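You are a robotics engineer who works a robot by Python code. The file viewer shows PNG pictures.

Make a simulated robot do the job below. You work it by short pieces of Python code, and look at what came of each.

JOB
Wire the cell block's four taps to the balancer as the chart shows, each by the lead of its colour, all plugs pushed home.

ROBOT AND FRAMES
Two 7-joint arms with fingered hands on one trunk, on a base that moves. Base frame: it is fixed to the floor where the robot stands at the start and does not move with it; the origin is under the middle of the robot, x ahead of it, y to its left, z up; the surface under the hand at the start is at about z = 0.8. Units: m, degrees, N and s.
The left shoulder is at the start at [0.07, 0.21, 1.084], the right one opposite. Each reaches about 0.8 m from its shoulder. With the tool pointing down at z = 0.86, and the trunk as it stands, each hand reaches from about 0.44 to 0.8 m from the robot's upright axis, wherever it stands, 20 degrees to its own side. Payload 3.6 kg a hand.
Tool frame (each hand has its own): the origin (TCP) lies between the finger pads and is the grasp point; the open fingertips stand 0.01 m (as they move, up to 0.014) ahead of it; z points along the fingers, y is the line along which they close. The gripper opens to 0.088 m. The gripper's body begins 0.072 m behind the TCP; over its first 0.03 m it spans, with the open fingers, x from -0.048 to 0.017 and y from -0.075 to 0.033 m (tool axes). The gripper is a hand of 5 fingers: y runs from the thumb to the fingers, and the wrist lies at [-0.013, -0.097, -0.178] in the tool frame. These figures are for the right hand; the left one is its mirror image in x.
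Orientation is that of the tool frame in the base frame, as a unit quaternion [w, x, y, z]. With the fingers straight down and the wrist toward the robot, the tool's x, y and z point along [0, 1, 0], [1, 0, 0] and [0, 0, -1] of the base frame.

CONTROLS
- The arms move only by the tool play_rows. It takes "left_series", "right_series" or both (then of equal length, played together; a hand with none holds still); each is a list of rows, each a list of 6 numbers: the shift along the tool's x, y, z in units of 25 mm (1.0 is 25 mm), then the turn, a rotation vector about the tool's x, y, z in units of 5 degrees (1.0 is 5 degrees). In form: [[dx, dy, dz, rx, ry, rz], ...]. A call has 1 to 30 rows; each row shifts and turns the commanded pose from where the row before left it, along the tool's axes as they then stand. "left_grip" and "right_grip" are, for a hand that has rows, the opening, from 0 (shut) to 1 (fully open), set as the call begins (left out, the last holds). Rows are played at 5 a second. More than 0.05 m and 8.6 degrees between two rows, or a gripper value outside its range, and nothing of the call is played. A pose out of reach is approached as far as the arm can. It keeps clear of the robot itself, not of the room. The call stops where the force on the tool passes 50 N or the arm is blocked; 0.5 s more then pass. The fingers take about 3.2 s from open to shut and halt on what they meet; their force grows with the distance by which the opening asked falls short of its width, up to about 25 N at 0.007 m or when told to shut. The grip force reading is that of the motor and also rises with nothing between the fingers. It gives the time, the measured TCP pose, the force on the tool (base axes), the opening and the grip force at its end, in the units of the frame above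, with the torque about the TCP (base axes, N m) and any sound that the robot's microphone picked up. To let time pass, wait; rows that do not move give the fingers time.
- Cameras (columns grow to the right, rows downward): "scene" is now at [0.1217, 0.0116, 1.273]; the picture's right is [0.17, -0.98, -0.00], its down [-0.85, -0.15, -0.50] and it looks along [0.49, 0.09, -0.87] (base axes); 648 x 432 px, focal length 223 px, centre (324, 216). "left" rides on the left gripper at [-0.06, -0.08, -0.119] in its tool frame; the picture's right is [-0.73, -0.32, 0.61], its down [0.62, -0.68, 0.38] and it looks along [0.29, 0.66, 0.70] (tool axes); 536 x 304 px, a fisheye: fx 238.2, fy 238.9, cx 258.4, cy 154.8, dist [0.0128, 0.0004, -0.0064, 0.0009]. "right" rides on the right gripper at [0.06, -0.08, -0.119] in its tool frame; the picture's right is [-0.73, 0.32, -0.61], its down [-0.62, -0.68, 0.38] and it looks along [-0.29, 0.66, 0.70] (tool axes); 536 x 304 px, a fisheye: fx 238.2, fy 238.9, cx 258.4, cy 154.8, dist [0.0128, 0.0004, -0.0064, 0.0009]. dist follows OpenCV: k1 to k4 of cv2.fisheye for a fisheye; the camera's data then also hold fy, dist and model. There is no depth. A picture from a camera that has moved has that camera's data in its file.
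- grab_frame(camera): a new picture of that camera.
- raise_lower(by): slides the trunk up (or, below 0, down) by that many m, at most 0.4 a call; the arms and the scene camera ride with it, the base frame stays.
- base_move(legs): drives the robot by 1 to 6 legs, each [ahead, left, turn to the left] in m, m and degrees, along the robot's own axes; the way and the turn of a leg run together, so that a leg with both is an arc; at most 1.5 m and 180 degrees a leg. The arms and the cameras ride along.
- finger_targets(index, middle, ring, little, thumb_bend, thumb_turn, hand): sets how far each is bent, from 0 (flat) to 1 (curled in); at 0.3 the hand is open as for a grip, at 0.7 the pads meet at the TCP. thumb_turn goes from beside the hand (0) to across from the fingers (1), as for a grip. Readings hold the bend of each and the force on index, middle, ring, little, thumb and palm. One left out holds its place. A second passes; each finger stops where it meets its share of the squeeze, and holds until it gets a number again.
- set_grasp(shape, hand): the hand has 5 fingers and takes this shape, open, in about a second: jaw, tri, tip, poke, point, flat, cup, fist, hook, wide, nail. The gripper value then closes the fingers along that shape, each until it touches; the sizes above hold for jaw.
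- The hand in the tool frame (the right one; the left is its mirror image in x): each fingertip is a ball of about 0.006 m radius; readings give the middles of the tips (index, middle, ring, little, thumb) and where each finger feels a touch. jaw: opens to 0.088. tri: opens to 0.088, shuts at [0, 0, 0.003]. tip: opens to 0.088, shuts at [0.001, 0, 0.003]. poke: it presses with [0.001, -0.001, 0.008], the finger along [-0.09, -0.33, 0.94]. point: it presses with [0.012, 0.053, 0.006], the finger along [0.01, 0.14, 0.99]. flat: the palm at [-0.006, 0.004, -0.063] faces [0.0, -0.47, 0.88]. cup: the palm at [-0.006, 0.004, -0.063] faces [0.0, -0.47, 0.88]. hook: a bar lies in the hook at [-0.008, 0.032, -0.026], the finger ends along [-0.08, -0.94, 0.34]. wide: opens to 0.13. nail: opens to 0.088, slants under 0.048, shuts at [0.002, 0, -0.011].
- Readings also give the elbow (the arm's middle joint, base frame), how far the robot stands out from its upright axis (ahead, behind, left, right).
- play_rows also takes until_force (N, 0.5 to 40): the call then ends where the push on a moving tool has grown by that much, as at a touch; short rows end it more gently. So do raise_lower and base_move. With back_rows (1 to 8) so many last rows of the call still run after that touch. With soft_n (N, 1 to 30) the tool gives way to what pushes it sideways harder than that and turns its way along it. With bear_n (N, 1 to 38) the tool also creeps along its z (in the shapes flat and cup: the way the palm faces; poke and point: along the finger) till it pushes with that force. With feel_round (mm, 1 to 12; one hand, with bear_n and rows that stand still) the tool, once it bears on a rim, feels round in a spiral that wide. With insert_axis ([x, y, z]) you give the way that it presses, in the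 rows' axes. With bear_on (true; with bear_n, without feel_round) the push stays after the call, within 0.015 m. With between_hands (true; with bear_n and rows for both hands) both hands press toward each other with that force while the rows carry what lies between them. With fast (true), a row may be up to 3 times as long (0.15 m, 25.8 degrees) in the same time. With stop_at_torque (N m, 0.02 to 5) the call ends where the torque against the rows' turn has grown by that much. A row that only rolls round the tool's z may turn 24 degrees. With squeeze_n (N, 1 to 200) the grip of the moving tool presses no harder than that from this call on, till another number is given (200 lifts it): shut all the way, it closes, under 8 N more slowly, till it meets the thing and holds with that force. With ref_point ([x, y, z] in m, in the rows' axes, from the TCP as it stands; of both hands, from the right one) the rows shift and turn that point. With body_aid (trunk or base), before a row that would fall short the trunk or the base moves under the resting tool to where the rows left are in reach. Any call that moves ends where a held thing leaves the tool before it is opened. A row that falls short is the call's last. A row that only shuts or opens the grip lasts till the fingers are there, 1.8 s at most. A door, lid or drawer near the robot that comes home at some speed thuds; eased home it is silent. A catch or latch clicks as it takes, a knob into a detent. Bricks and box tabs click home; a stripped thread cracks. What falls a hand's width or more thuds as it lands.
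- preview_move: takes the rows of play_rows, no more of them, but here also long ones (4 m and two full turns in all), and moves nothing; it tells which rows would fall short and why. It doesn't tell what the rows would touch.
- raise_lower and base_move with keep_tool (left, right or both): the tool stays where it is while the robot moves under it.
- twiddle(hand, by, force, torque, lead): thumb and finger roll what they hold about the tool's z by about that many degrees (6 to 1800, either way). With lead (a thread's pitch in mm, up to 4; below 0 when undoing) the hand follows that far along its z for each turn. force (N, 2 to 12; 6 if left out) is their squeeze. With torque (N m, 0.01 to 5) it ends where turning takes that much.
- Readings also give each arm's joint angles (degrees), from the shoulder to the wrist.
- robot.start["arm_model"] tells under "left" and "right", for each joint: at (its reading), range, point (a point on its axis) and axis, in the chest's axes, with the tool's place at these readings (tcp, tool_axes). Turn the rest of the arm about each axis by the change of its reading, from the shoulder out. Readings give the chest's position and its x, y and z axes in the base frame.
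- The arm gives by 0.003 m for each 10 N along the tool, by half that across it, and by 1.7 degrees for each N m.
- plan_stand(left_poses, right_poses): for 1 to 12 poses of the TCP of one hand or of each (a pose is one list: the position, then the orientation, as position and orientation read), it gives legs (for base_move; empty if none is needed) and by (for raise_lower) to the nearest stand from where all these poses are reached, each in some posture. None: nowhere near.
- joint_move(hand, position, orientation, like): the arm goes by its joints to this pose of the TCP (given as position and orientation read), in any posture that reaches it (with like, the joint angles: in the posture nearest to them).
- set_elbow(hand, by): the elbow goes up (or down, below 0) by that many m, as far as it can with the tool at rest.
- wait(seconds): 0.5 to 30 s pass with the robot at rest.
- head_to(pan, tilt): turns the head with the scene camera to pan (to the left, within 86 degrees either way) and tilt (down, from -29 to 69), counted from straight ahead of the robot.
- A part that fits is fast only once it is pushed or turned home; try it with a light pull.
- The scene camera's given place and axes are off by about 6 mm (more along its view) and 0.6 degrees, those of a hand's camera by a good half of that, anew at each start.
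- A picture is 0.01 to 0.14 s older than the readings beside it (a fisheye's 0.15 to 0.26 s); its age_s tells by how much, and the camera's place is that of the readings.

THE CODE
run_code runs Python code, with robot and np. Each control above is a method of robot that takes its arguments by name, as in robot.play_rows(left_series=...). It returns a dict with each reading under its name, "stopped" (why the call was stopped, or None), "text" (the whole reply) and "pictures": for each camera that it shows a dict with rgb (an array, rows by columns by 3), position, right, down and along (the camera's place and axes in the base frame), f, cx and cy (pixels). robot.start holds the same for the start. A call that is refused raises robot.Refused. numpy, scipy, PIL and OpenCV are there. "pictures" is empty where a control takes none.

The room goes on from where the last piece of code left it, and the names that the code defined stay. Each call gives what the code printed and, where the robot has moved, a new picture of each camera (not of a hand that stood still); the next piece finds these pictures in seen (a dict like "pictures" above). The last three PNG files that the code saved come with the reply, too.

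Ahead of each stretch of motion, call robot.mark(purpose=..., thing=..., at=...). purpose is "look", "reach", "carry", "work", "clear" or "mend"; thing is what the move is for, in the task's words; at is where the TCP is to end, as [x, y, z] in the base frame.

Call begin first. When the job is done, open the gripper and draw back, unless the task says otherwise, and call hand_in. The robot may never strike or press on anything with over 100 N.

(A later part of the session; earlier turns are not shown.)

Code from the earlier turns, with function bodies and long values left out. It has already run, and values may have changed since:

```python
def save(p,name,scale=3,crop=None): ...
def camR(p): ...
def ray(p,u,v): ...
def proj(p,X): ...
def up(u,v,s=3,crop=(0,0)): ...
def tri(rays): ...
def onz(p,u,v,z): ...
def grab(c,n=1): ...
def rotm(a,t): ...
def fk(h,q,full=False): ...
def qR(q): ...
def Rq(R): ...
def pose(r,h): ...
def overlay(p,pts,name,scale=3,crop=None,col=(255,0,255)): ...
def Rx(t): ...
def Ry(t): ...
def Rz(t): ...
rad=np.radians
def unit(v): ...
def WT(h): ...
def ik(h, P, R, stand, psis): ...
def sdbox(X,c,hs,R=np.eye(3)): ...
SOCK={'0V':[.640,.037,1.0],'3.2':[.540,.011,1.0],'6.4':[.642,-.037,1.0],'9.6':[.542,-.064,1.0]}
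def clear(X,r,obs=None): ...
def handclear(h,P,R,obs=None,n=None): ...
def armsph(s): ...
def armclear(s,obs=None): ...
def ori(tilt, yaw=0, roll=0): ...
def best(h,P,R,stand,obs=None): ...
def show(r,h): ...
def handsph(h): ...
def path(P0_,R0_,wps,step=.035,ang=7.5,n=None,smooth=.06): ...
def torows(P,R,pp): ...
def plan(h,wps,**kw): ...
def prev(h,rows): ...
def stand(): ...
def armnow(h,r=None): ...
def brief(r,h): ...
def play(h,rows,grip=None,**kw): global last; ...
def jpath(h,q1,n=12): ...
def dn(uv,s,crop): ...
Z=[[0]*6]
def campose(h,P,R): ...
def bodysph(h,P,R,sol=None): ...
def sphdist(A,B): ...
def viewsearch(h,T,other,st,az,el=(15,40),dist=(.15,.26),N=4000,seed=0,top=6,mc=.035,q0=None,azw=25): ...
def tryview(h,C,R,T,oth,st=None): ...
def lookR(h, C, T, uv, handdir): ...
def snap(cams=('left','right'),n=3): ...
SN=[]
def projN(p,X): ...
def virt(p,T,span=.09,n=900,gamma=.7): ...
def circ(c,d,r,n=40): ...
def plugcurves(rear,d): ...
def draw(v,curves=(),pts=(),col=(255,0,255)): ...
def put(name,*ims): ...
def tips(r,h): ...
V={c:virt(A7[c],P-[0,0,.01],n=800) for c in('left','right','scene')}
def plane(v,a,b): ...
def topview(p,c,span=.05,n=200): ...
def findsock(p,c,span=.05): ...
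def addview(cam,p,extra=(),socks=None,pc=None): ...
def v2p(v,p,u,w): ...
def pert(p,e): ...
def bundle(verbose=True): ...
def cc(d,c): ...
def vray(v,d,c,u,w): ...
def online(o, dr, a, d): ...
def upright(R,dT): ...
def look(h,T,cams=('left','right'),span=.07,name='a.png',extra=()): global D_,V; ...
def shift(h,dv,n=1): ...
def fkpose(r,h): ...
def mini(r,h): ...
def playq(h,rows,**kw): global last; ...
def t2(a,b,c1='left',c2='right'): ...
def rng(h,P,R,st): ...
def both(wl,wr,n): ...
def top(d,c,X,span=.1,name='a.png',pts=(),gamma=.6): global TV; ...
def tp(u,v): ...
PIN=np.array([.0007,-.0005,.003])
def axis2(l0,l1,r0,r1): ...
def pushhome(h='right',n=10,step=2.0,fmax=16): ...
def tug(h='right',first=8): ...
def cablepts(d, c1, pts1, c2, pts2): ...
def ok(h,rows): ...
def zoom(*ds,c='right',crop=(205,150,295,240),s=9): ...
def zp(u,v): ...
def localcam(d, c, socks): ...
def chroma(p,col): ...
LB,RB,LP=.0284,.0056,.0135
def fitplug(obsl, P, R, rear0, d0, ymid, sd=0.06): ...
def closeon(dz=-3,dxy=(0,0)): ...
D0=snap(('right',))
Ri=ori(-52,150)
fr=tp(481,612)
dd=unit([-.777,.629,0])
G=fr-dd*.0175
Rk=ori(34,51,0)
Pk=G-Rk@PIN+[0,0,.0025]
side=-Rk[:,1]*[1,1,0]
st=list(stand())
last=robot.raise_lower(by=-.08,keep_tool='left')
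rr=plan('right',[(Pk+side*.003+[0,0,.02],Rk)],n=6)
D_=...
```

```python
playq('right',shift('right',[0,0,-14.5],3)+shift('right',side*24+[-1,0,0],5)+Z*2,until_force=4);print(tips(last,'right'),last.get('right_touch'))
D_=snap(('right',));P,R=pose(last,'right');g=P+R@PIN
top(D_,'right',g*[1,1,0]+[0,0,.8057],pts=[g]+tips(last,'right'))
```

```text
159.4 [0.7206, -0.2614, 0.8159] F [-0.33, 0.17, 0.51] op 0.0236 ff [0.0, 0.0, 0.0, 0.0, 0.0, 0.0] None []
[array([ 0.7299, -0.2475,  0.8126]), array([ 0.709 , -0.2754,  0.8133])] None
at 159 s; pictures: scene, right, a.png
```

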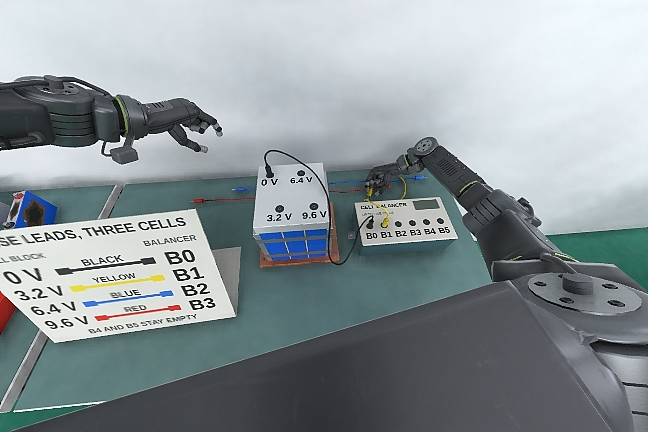

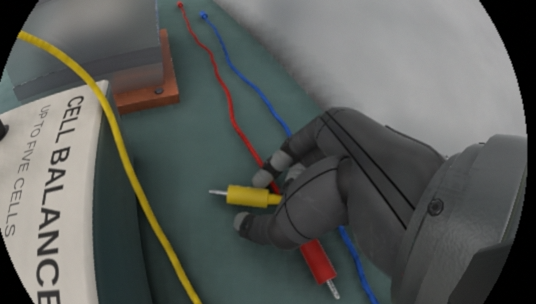

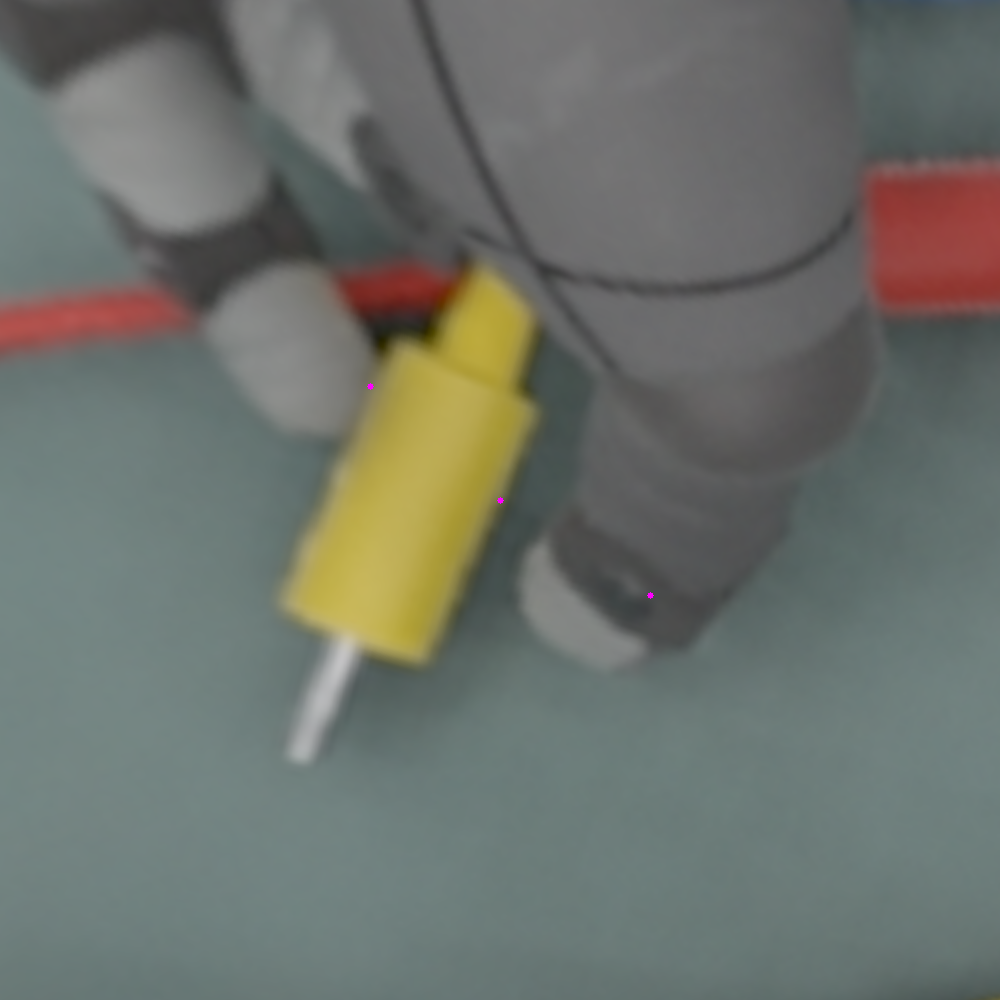

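```python
fr=tp(352,635);dd=unit(tp(300,760)-tp(465,372));G=fr-dd*.0185;print(G,dd)
for tilt,yaw in[(32,67),(32,62),(28,67)]:
    Rk=ori(tilt,yaw,0);Pk=G-Rk@PIN+[0,0,.0025];print(tilt,yaw);rng('right',Pk,Rk,stand())
    rr=plan('right',[(Pk+[0,0,.004],Rk)],n=4);print(ok('right',rr+shift('right',[0,0,-6])))
```

```text
[ 0.722  -0.2529  0.8057] [-0.9202  0.3913  0.    ]
32 67
     [(15, -79, 1, 29)]
     [(15, 79, 1, 29), (30, 79, 1, 28), (45, 79, 1, 26)]
rows 4 hand clearance (0.019, 'table', 18)
True
32 62
     [(-30, -79, 1, 46), (-15, -75, 5, 45), (0, -72, 8, 43), (15, -70, 5, 41)]
     [(-30, 79, 1, 46), (-15, 75, 5, 45), (0, 72, 8, 43), (15, 70, 10, 41), (30, 69, 11, 39), (45, 69, 5, 37)]
rows 4 hand clearance (0.019, 'table', 18)
True
28 67
     [(-30, -79, 1, 45), (-15, -75, 5, 44), (0, -71, 9, 43), (15, -69, 8, 40)]
     [(-30, 79, 1, 45), (-15, 75, 5, 44), (0, 71, 9, 43), (15, 69, 11, 40), (30, 67, 13, 38), (45, 67, 5, 36)]
rows 4 hand clearance (0.02, 'table', 18)
True
at 159 s; pictures: scene
```

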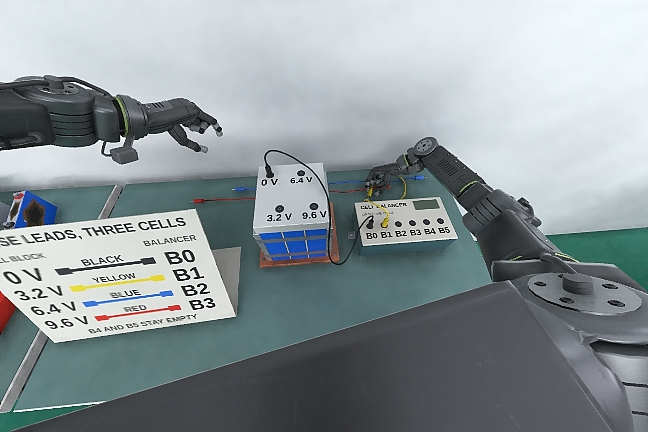

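```python
Rk=ori(31,64,-1);Pk=G-Rk@PIN+[0,0,.0025]
rr=plan('right',[(Pk+[0,0,.004],Rk)],n=4)
play('right',rr+Z+shift('right',[0,0,-8],6),until_force=2.5);print(tips(last,'right'))
D0=snap(('right',));P,R=pose(last,'right');g=P+R@PIN
top(D0,'right',g*[1,1,0]+[0,0,.8065],pts=[g]+tips(last,'right'))
```

```text
rows 4 hand clearance (0.02, 'table', 17)
t 162.1 right P [ 0.7241 -0.2544  0.8096] F [0.0, 0.4, 0.9] open 0.0215 grip 0.1 ff [0.8, 0.1, 0.1, 0.0, 0.7, 0.0] q [52.4, 36.7, -55.5, 36.1, 111.4, -79.1, -59.5] chest [0.1419, -0.08, 1.2083] arm (0.047, 'wall', 1) stopped stopped in row 11 (right hand): the force on the tool changed by as much as was asked; the commanded pose now lies on the row's line, as far along as the tool got
   > right_touch: [[-0.0046, 0.0181, 0.0087], -, -, -, [-0.0047, -0.019, 0.0101]]
   > right joints allow a turn about the tool's z of: [140.0, 0.0]
   > stopped in row 11 (right hand): the force on the tool changed by as much as was asked; the commanded pose now lies on the row's line, as far along as the tool got
[array([ 0.7301, -0.2388,  0.806 ]), array([ 0.7144, -0.2699,  0.8078])]
at 162 s; pictures: scene, right, a.png
```

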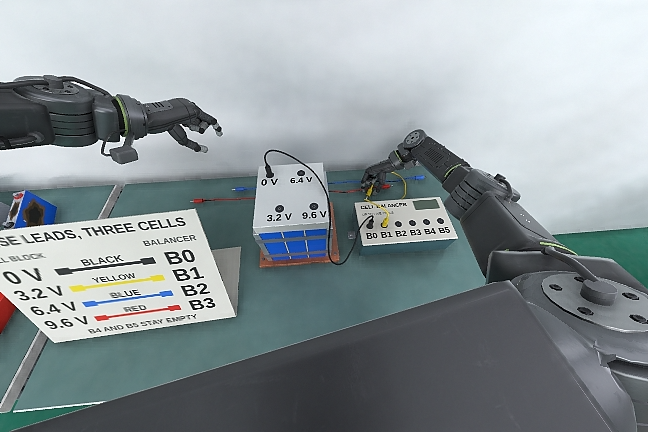

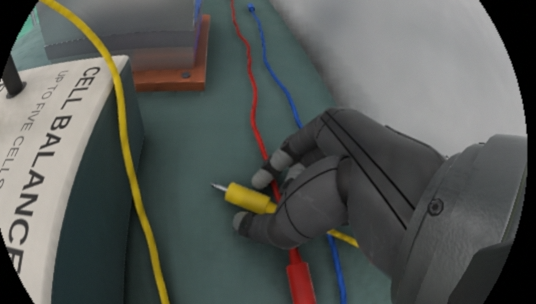

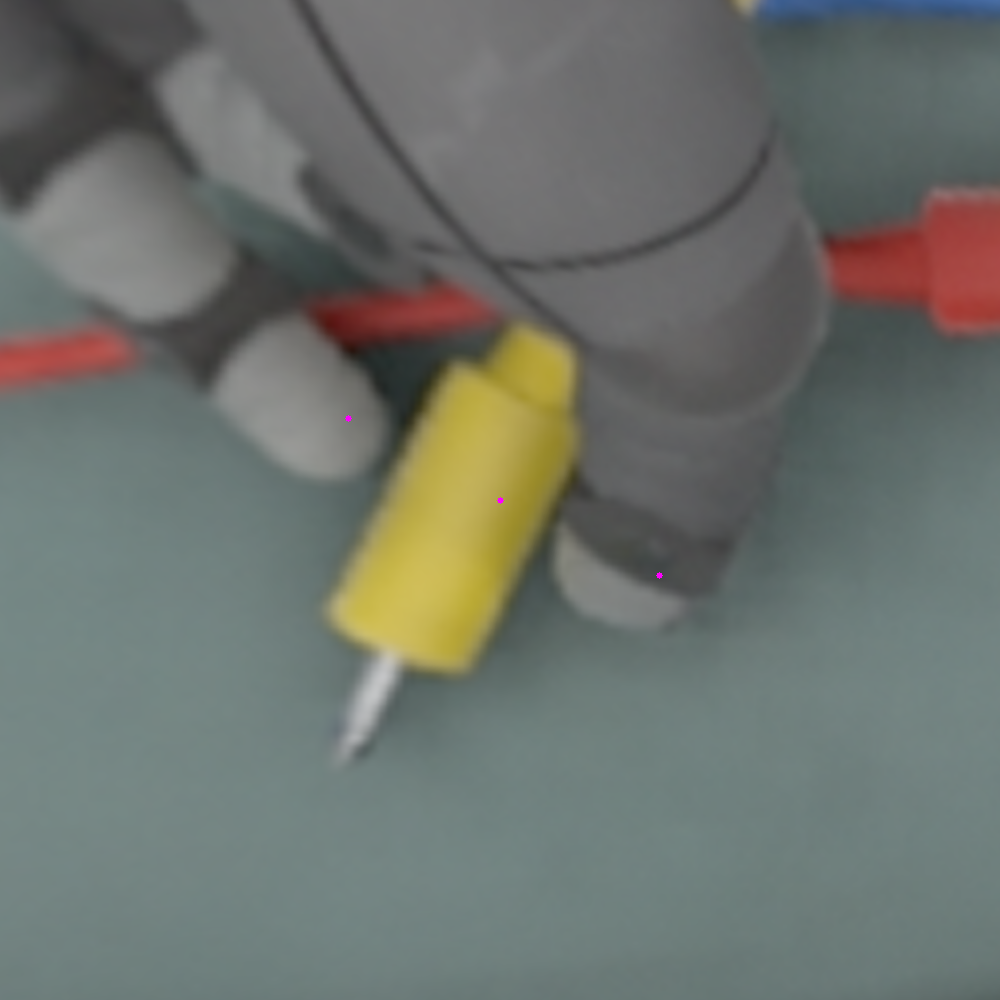

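```python
playq('right',shift('right',[0,0,-2],2)+Z*4,right_grip=0);print(tips(last,'right'),last.get('right_touch'),last['right_fingertips'])
D1=snap(('right',))
P,R=pose(last,'right')
playq('right',torows(P,R,path(P,R,[(P+[-.002,0,.022],ori(29,63,-1))],n=3))+Z*2);print(last.get('right_touch'),last['right_fingertips'])
D_=snap(('right',));put('a.png',*zoom(D1,D_))
```

```text
163.8 [0.725, -0.2529, 0.81] F [1.8, 2.03, 5.54] op 0.0046 ff [29.5, 0.0, 0.0, 0.0, 23.5, 0.0] None []
[array([ 0.7285, -0.2423,  0.8063]), array([ 0.7213, -0.2587,  0.8079])] [[-0.0011, 0.0098, 0.005], None, None, None, [0.0003, -0.0043, 0.0021]] [[-0.0005, 0.0111, 0.0038], [-0.0068, -0.003, -0.0463], [-0.0213, -0.0062, -0.052], [-0.03, -0.0072, -0.0566], [-0.0004, -0.0068, 0.0023]]
165.3 [0.7218, -0.2522, 0.8304] F [0.01, 0.32, 0.08] op 0.0068 ff [11.2, 0.1, 0.1, 0.1, 10.8, 0.0] None []
[[0.0018, 0.0068, 0.0038], None, None, None, [0.0007, -0.0052, 0.0028]] [[0.0025, 0.0092, 0.0037], [-0.0072, -0.0022, -0.0499], [-0.0215, -0.0042, -0.0547], [-0.0314, -0.0046, -0.0591], [0.0011, -0.0102, 0.0024]]
at 165 s; pictures: scene, right, a.png
```

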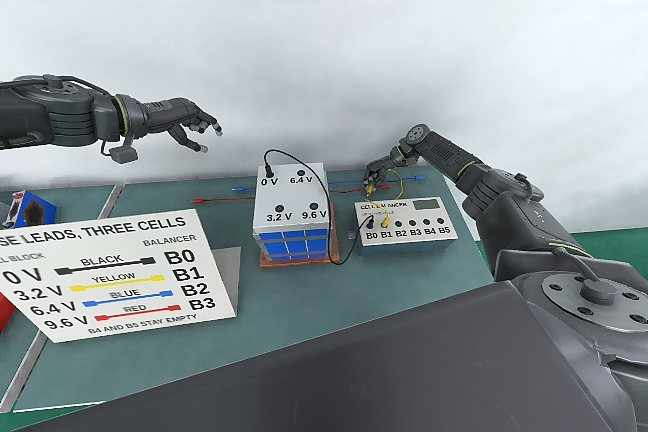

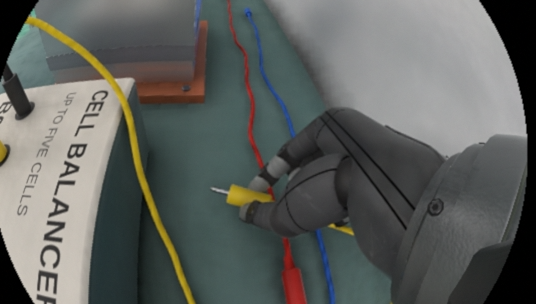

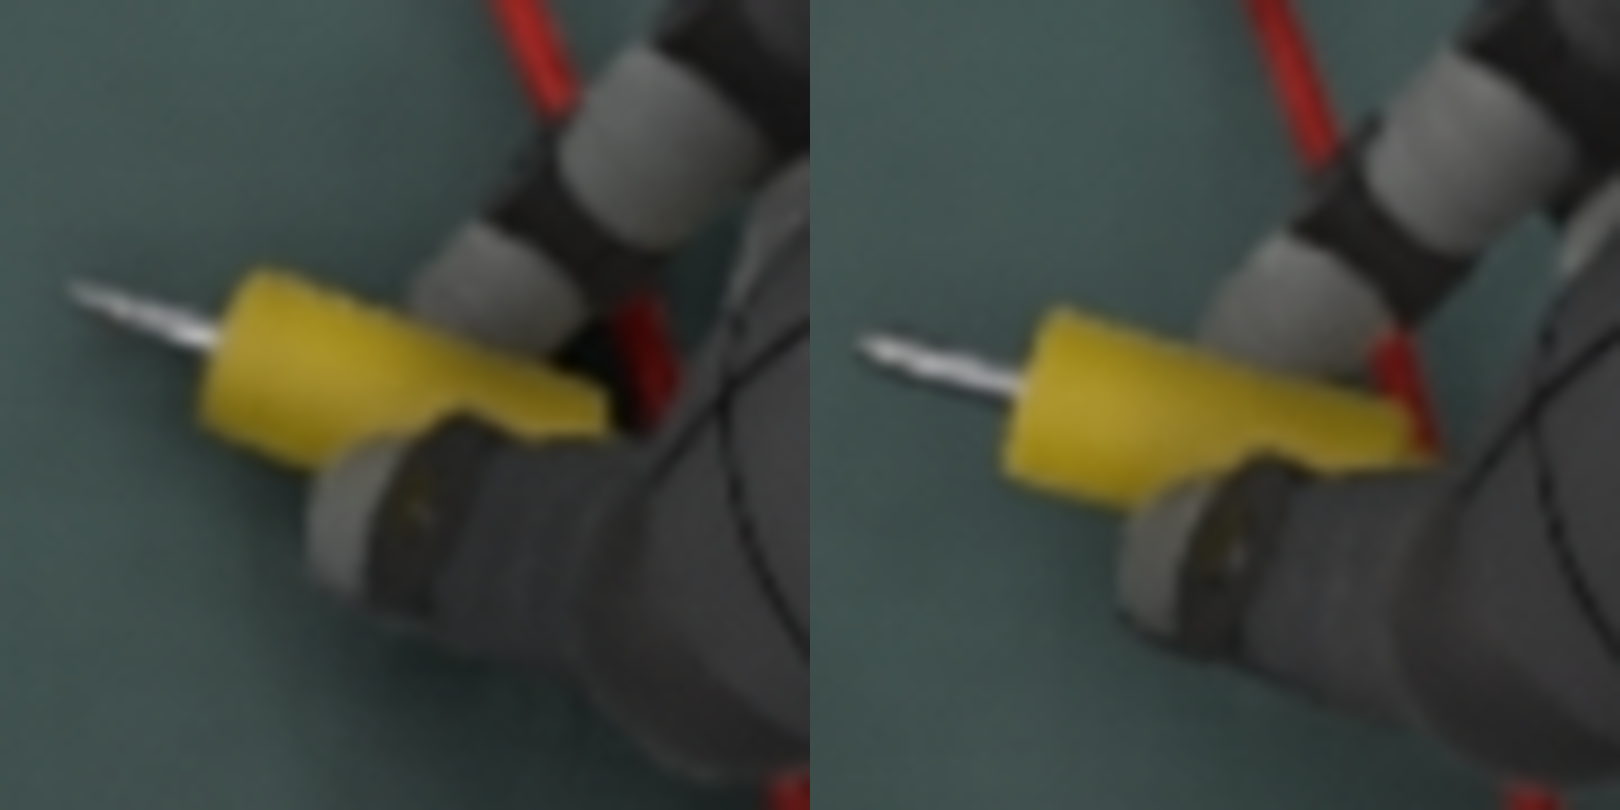

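```python
robot.mark(purpose="carry",thing="the yellow lead's plug to the 3.2 V tap",at=[.537,.007,1.025])
Ri=ori(-55,150)
rr=plan('right',[([.71,-.235,.93],ori(18,65)),([.68,-.19,1.08],ori(-10,90)),([.61,-.13,1.14],ori(-38,125)),([.57,-.045,1.115],Ri),([.541,.003,1.07],Ri)],step=.03)
if ok('right',rr):
    play('right',rr+Z*3);print(last['right_fingertips'])
    dT=np.array([np.sin(rad(55)),0,np.cos(rad(55))]);tipT=np.array([0,0,.004])+dT*.031
    T=SOCK['3.2'];look('right',T,span=.09);save(grab('scene'),'b.png',5,(200,90,520,300))
```

```text
rows 23 hand clearance (0.054, 'table', 17)
t 170.5 right P [0.5392 0.0008 1.0706] F [0.2, -1.0, -0.7] open 0.0059 grip 11.8 ff [11.9, 0.0, 0.1, 0.1, 11.8, 0.0] q [54.5, 48.0, -54.5, 127.4, 100.1, -50.6, -93.4] chest [0.1432, -0.0788, 1.2083] arm (0.117, 'cabV', 0) stopped None
   > left_mean force: [0.01, 0.22, -0.14]
   > right_mean force: [0.25, 0.45, -0.6]
   > right_touch: [[-0.0001, 0.0078, 0.004], -, -, -, [-0.0013, -0.0041, 0.0034]]
   > right joints allow a turn about the tool's z of: [90.0, -160.0]
[[-0.0008, 0.0105, 0.0041], [-0.0072, -0.0022, -0.0499], [-0.0207, -0.0024, -0.0547], [-0.0314, -0.0046, -0.0591], [-0.002, -0.0075, 0.0023]]
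tip-target [ 3.0039 -5.7765 31.1747]
at 171 s; pictures: scene, right, a.png, b.png
```

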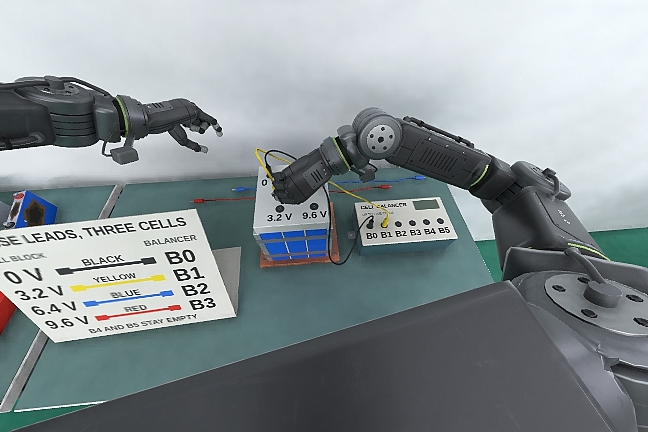

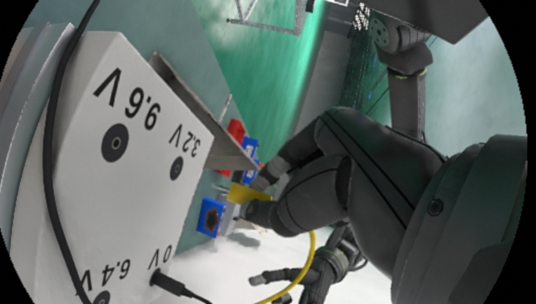

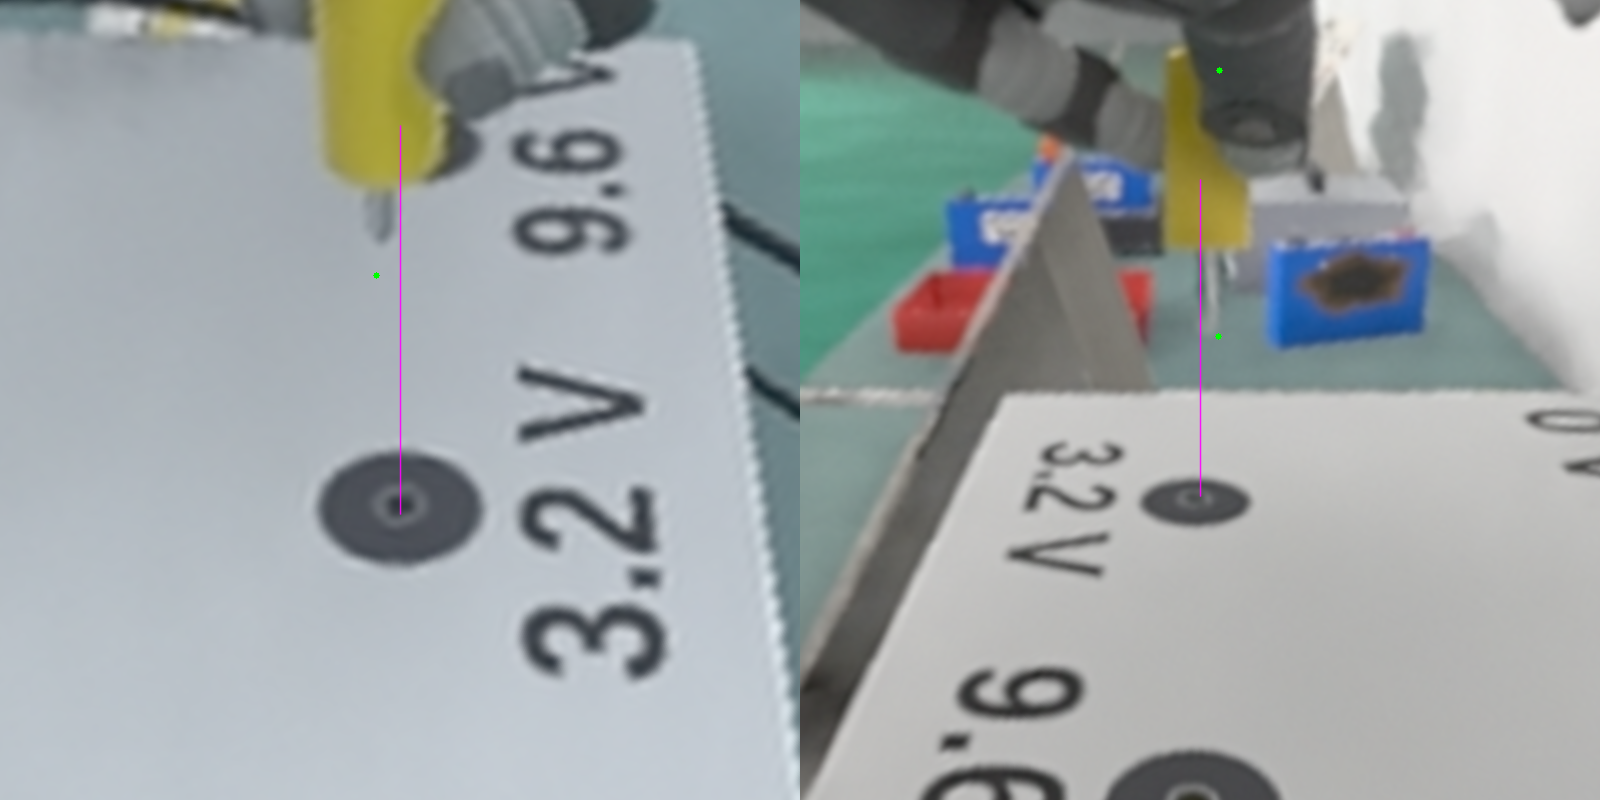

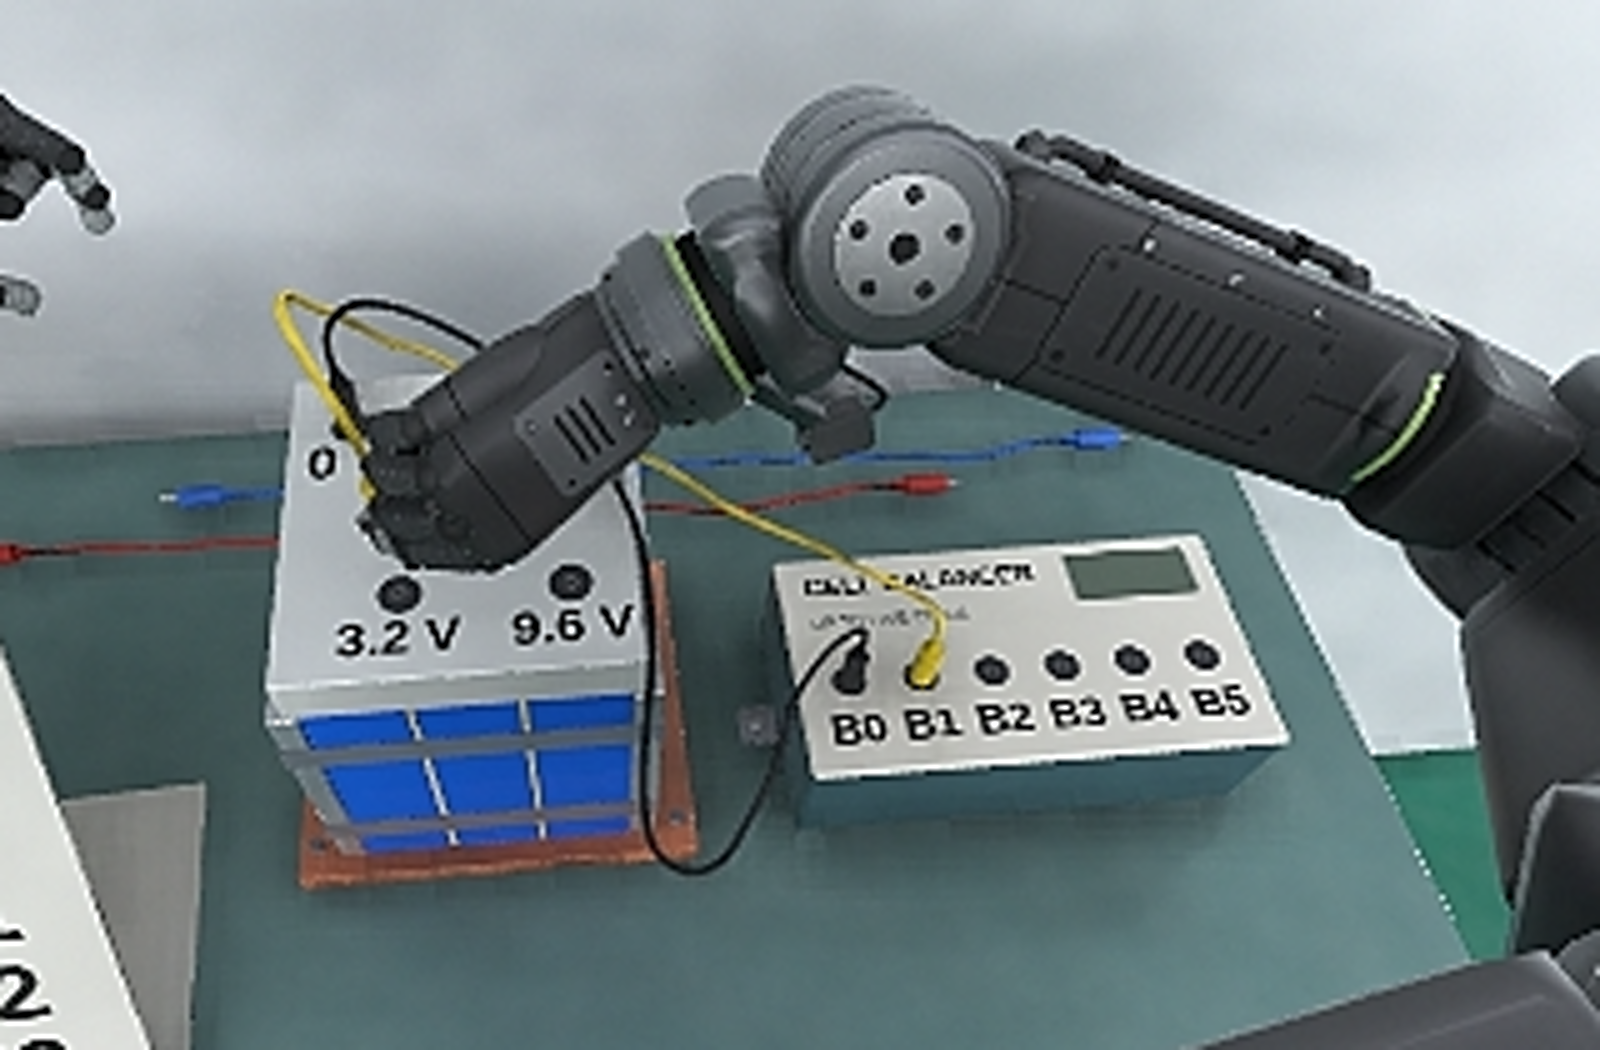

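```python
P,R=pose(last,'right');sk=t2((401,504),(1195,498));print(sk,t2((380,241),(1210,325)),t2((385,150),(1207,246)))
tipT,dT=fitplug([(V['left'],LB+LP-.0005,(380,241),5),(V['right'],LB+LP-.0005,(410,323),4),(V['left'],LB,(385,150),7),(V['right'],LB,(407,246),3),(V['right'],0,(408,57),5)],P,R,tipT-.0419*dT,dT,.0015)
print(R@dT,tipT)
R1=upright(R,dT);P1=sk+[0,0,.005]-R1@tipT;print(handclear('right',P1-[0,0,.024],R1,n=13))
playq('right',torows(P,R,path(P,R,[(P1,R1)],n=3))+Z*3)
look('right',sk,span=.06)
```

```text
[0.5375 0.0082 1.0065] [0.5401 0.0011 1.04  ] [0.5395 0.0014 1.0524]
rear [-0.009   0.0011 -0.0049] d [ 0.8281 -0.0407  0.5591] a 56.0 res [ 0.3 -0.7 -0.7  1.1  0.8  0.5  1.3  0.4 -0.   0.9 -0.2 -0.6 -1.7]
[ 0.0283 -0.0281 -0.9992] [ 0.0257 -0.0006  0.0185]
(0.034, 'block', 6)
172.0 [0.5377, 0.0067, 1.0428] F [-0.01, -0.35, -0.33] op 0.0059 ff [11.7, 0.1, 0.0, 0.0, 11.5, 0.0] None []
tip-target [ 0.215  -0.3899  4.6964]
at 172 s; pictures: scene, right, a.png
```

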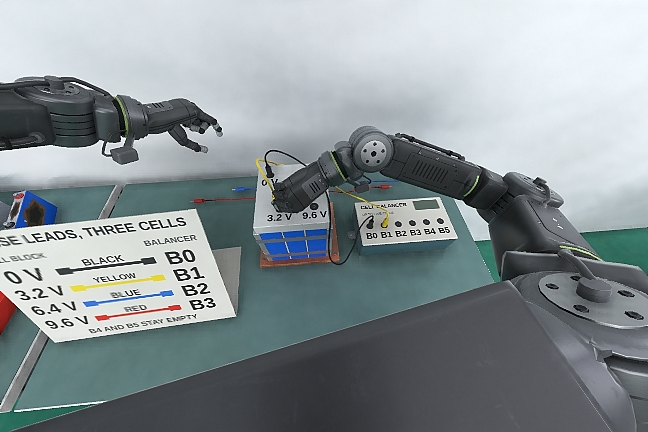

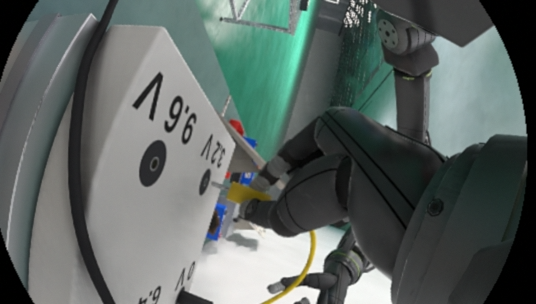

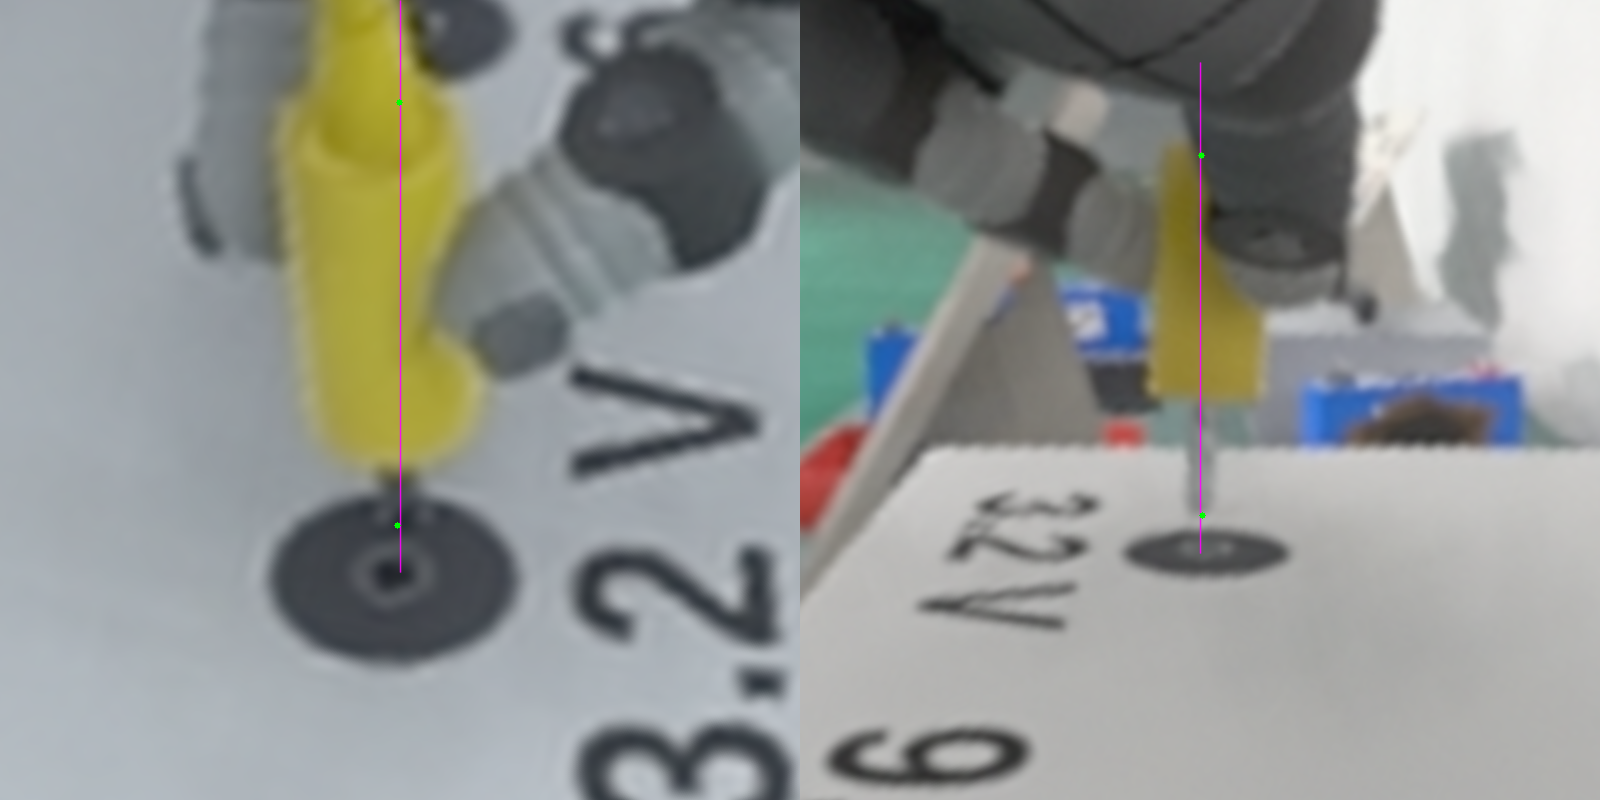

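```python
P,R=pose(last,'right');sk=t2((394,573),(1206,547));tip=t2((404,526),(1199,515));re=t2((372,128),(1217,148));d=unit(tip-re);print((tip-sk)*1000,d,np.linalg.norm(tip-re))
tipT=R.T@(tip-P);dT=unit(.8*R.T@d+.2*dT);R1=upright(R,dT);P1=sk+[0,0,.0025]-R1@tipT
robot.mark(purpose="work",thing="push the yellow lead's plug home in the 3.2 V tap",at=[.537,.006,1.022])
playq('right',torows(P,R,[(P1,R1)])+Z+torows(P1,R1,path(P1,R1,[(P1-[0,0,.009],R1)],n=5))+Z,until_force=5)
look('right',sk,span=.06)
```

```text
[-0.7517 -1.045   4.12  ] [-0.0472 -0.0962 -0.9942] 0.04139808981408386
173.9 [0.5384, 0.0056, 1.0382] F [-1.0, 0.2, 2.3] op 0.0056 ff [16.7, 0.0, 0.0, 0.1, 15.7, 0.0] stopped in row 7 (right hand): the force on the tool changed by as much as was asked; the commanded pose now lies on the row's line, as far along as the tool got []
tip-target [ 0.9266  0.2831 -0.2929]
at 174 s; pictures: scene, right, a.png
```

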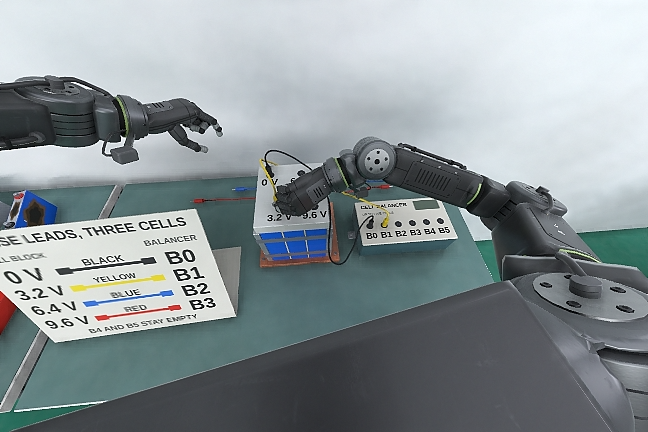

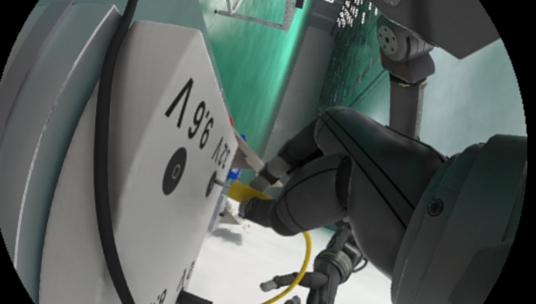

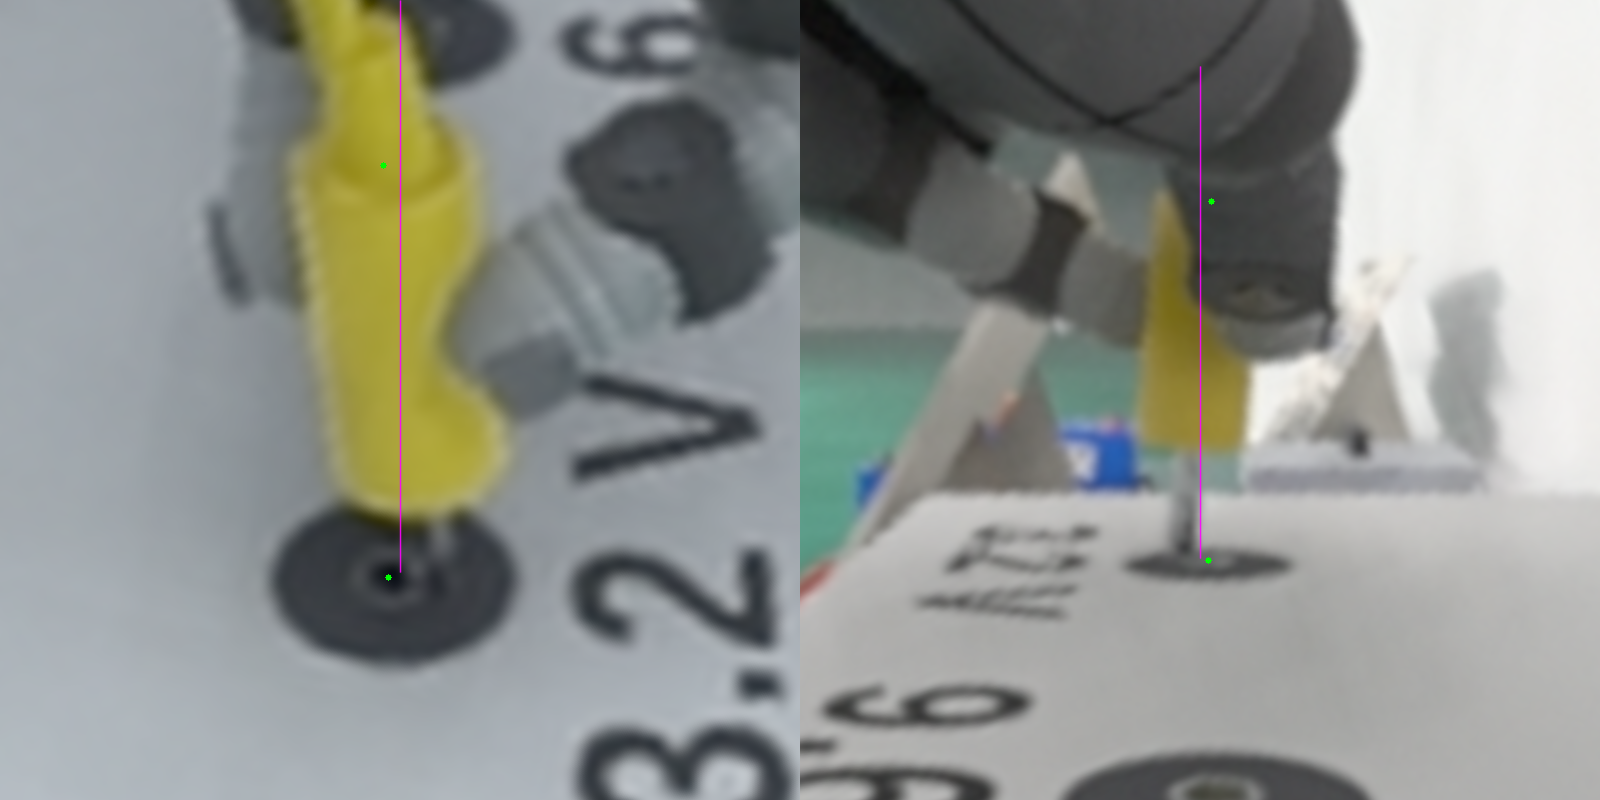

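```python
Dp=D_
playq('right',shift('right',[0,0,4.5])+Z*3)
look('right',sk,span=.06);put('b.png',*zoom(SN[-3],Dp,D_,s=7));print(last['right_fingertips'],pose(last,'right')[1]);save(grab('scene',3),'c.png',7,(230,120,450,280))
```

```text
174.9 [0.5379, 0.0053, 1.0406] F [0.27, -0.04, 0.16] op 0.0056 ff [11.4, 0.1, 0.1, 0.0, 11.4, 0.0] None []
tip-target [ 0.4621 -0.1301  2.0949]
[[-0.0008, 0.0105, 0.0041], [-0.0072, -0.0022, -0.0499], [-0.0219, -0.003, -0.056], [-0.0313, -0.0055, -0.0592], [0.001, -0.008, 0.0036]] [[-0.2794 -0.8668  0.413 ]
 [-0.4069  0.4965  0.7668]
 [-0.8697  0.0462 -0.4914]]
at 175 s; pictures: scene, right, a.png, b.png, c.png
```

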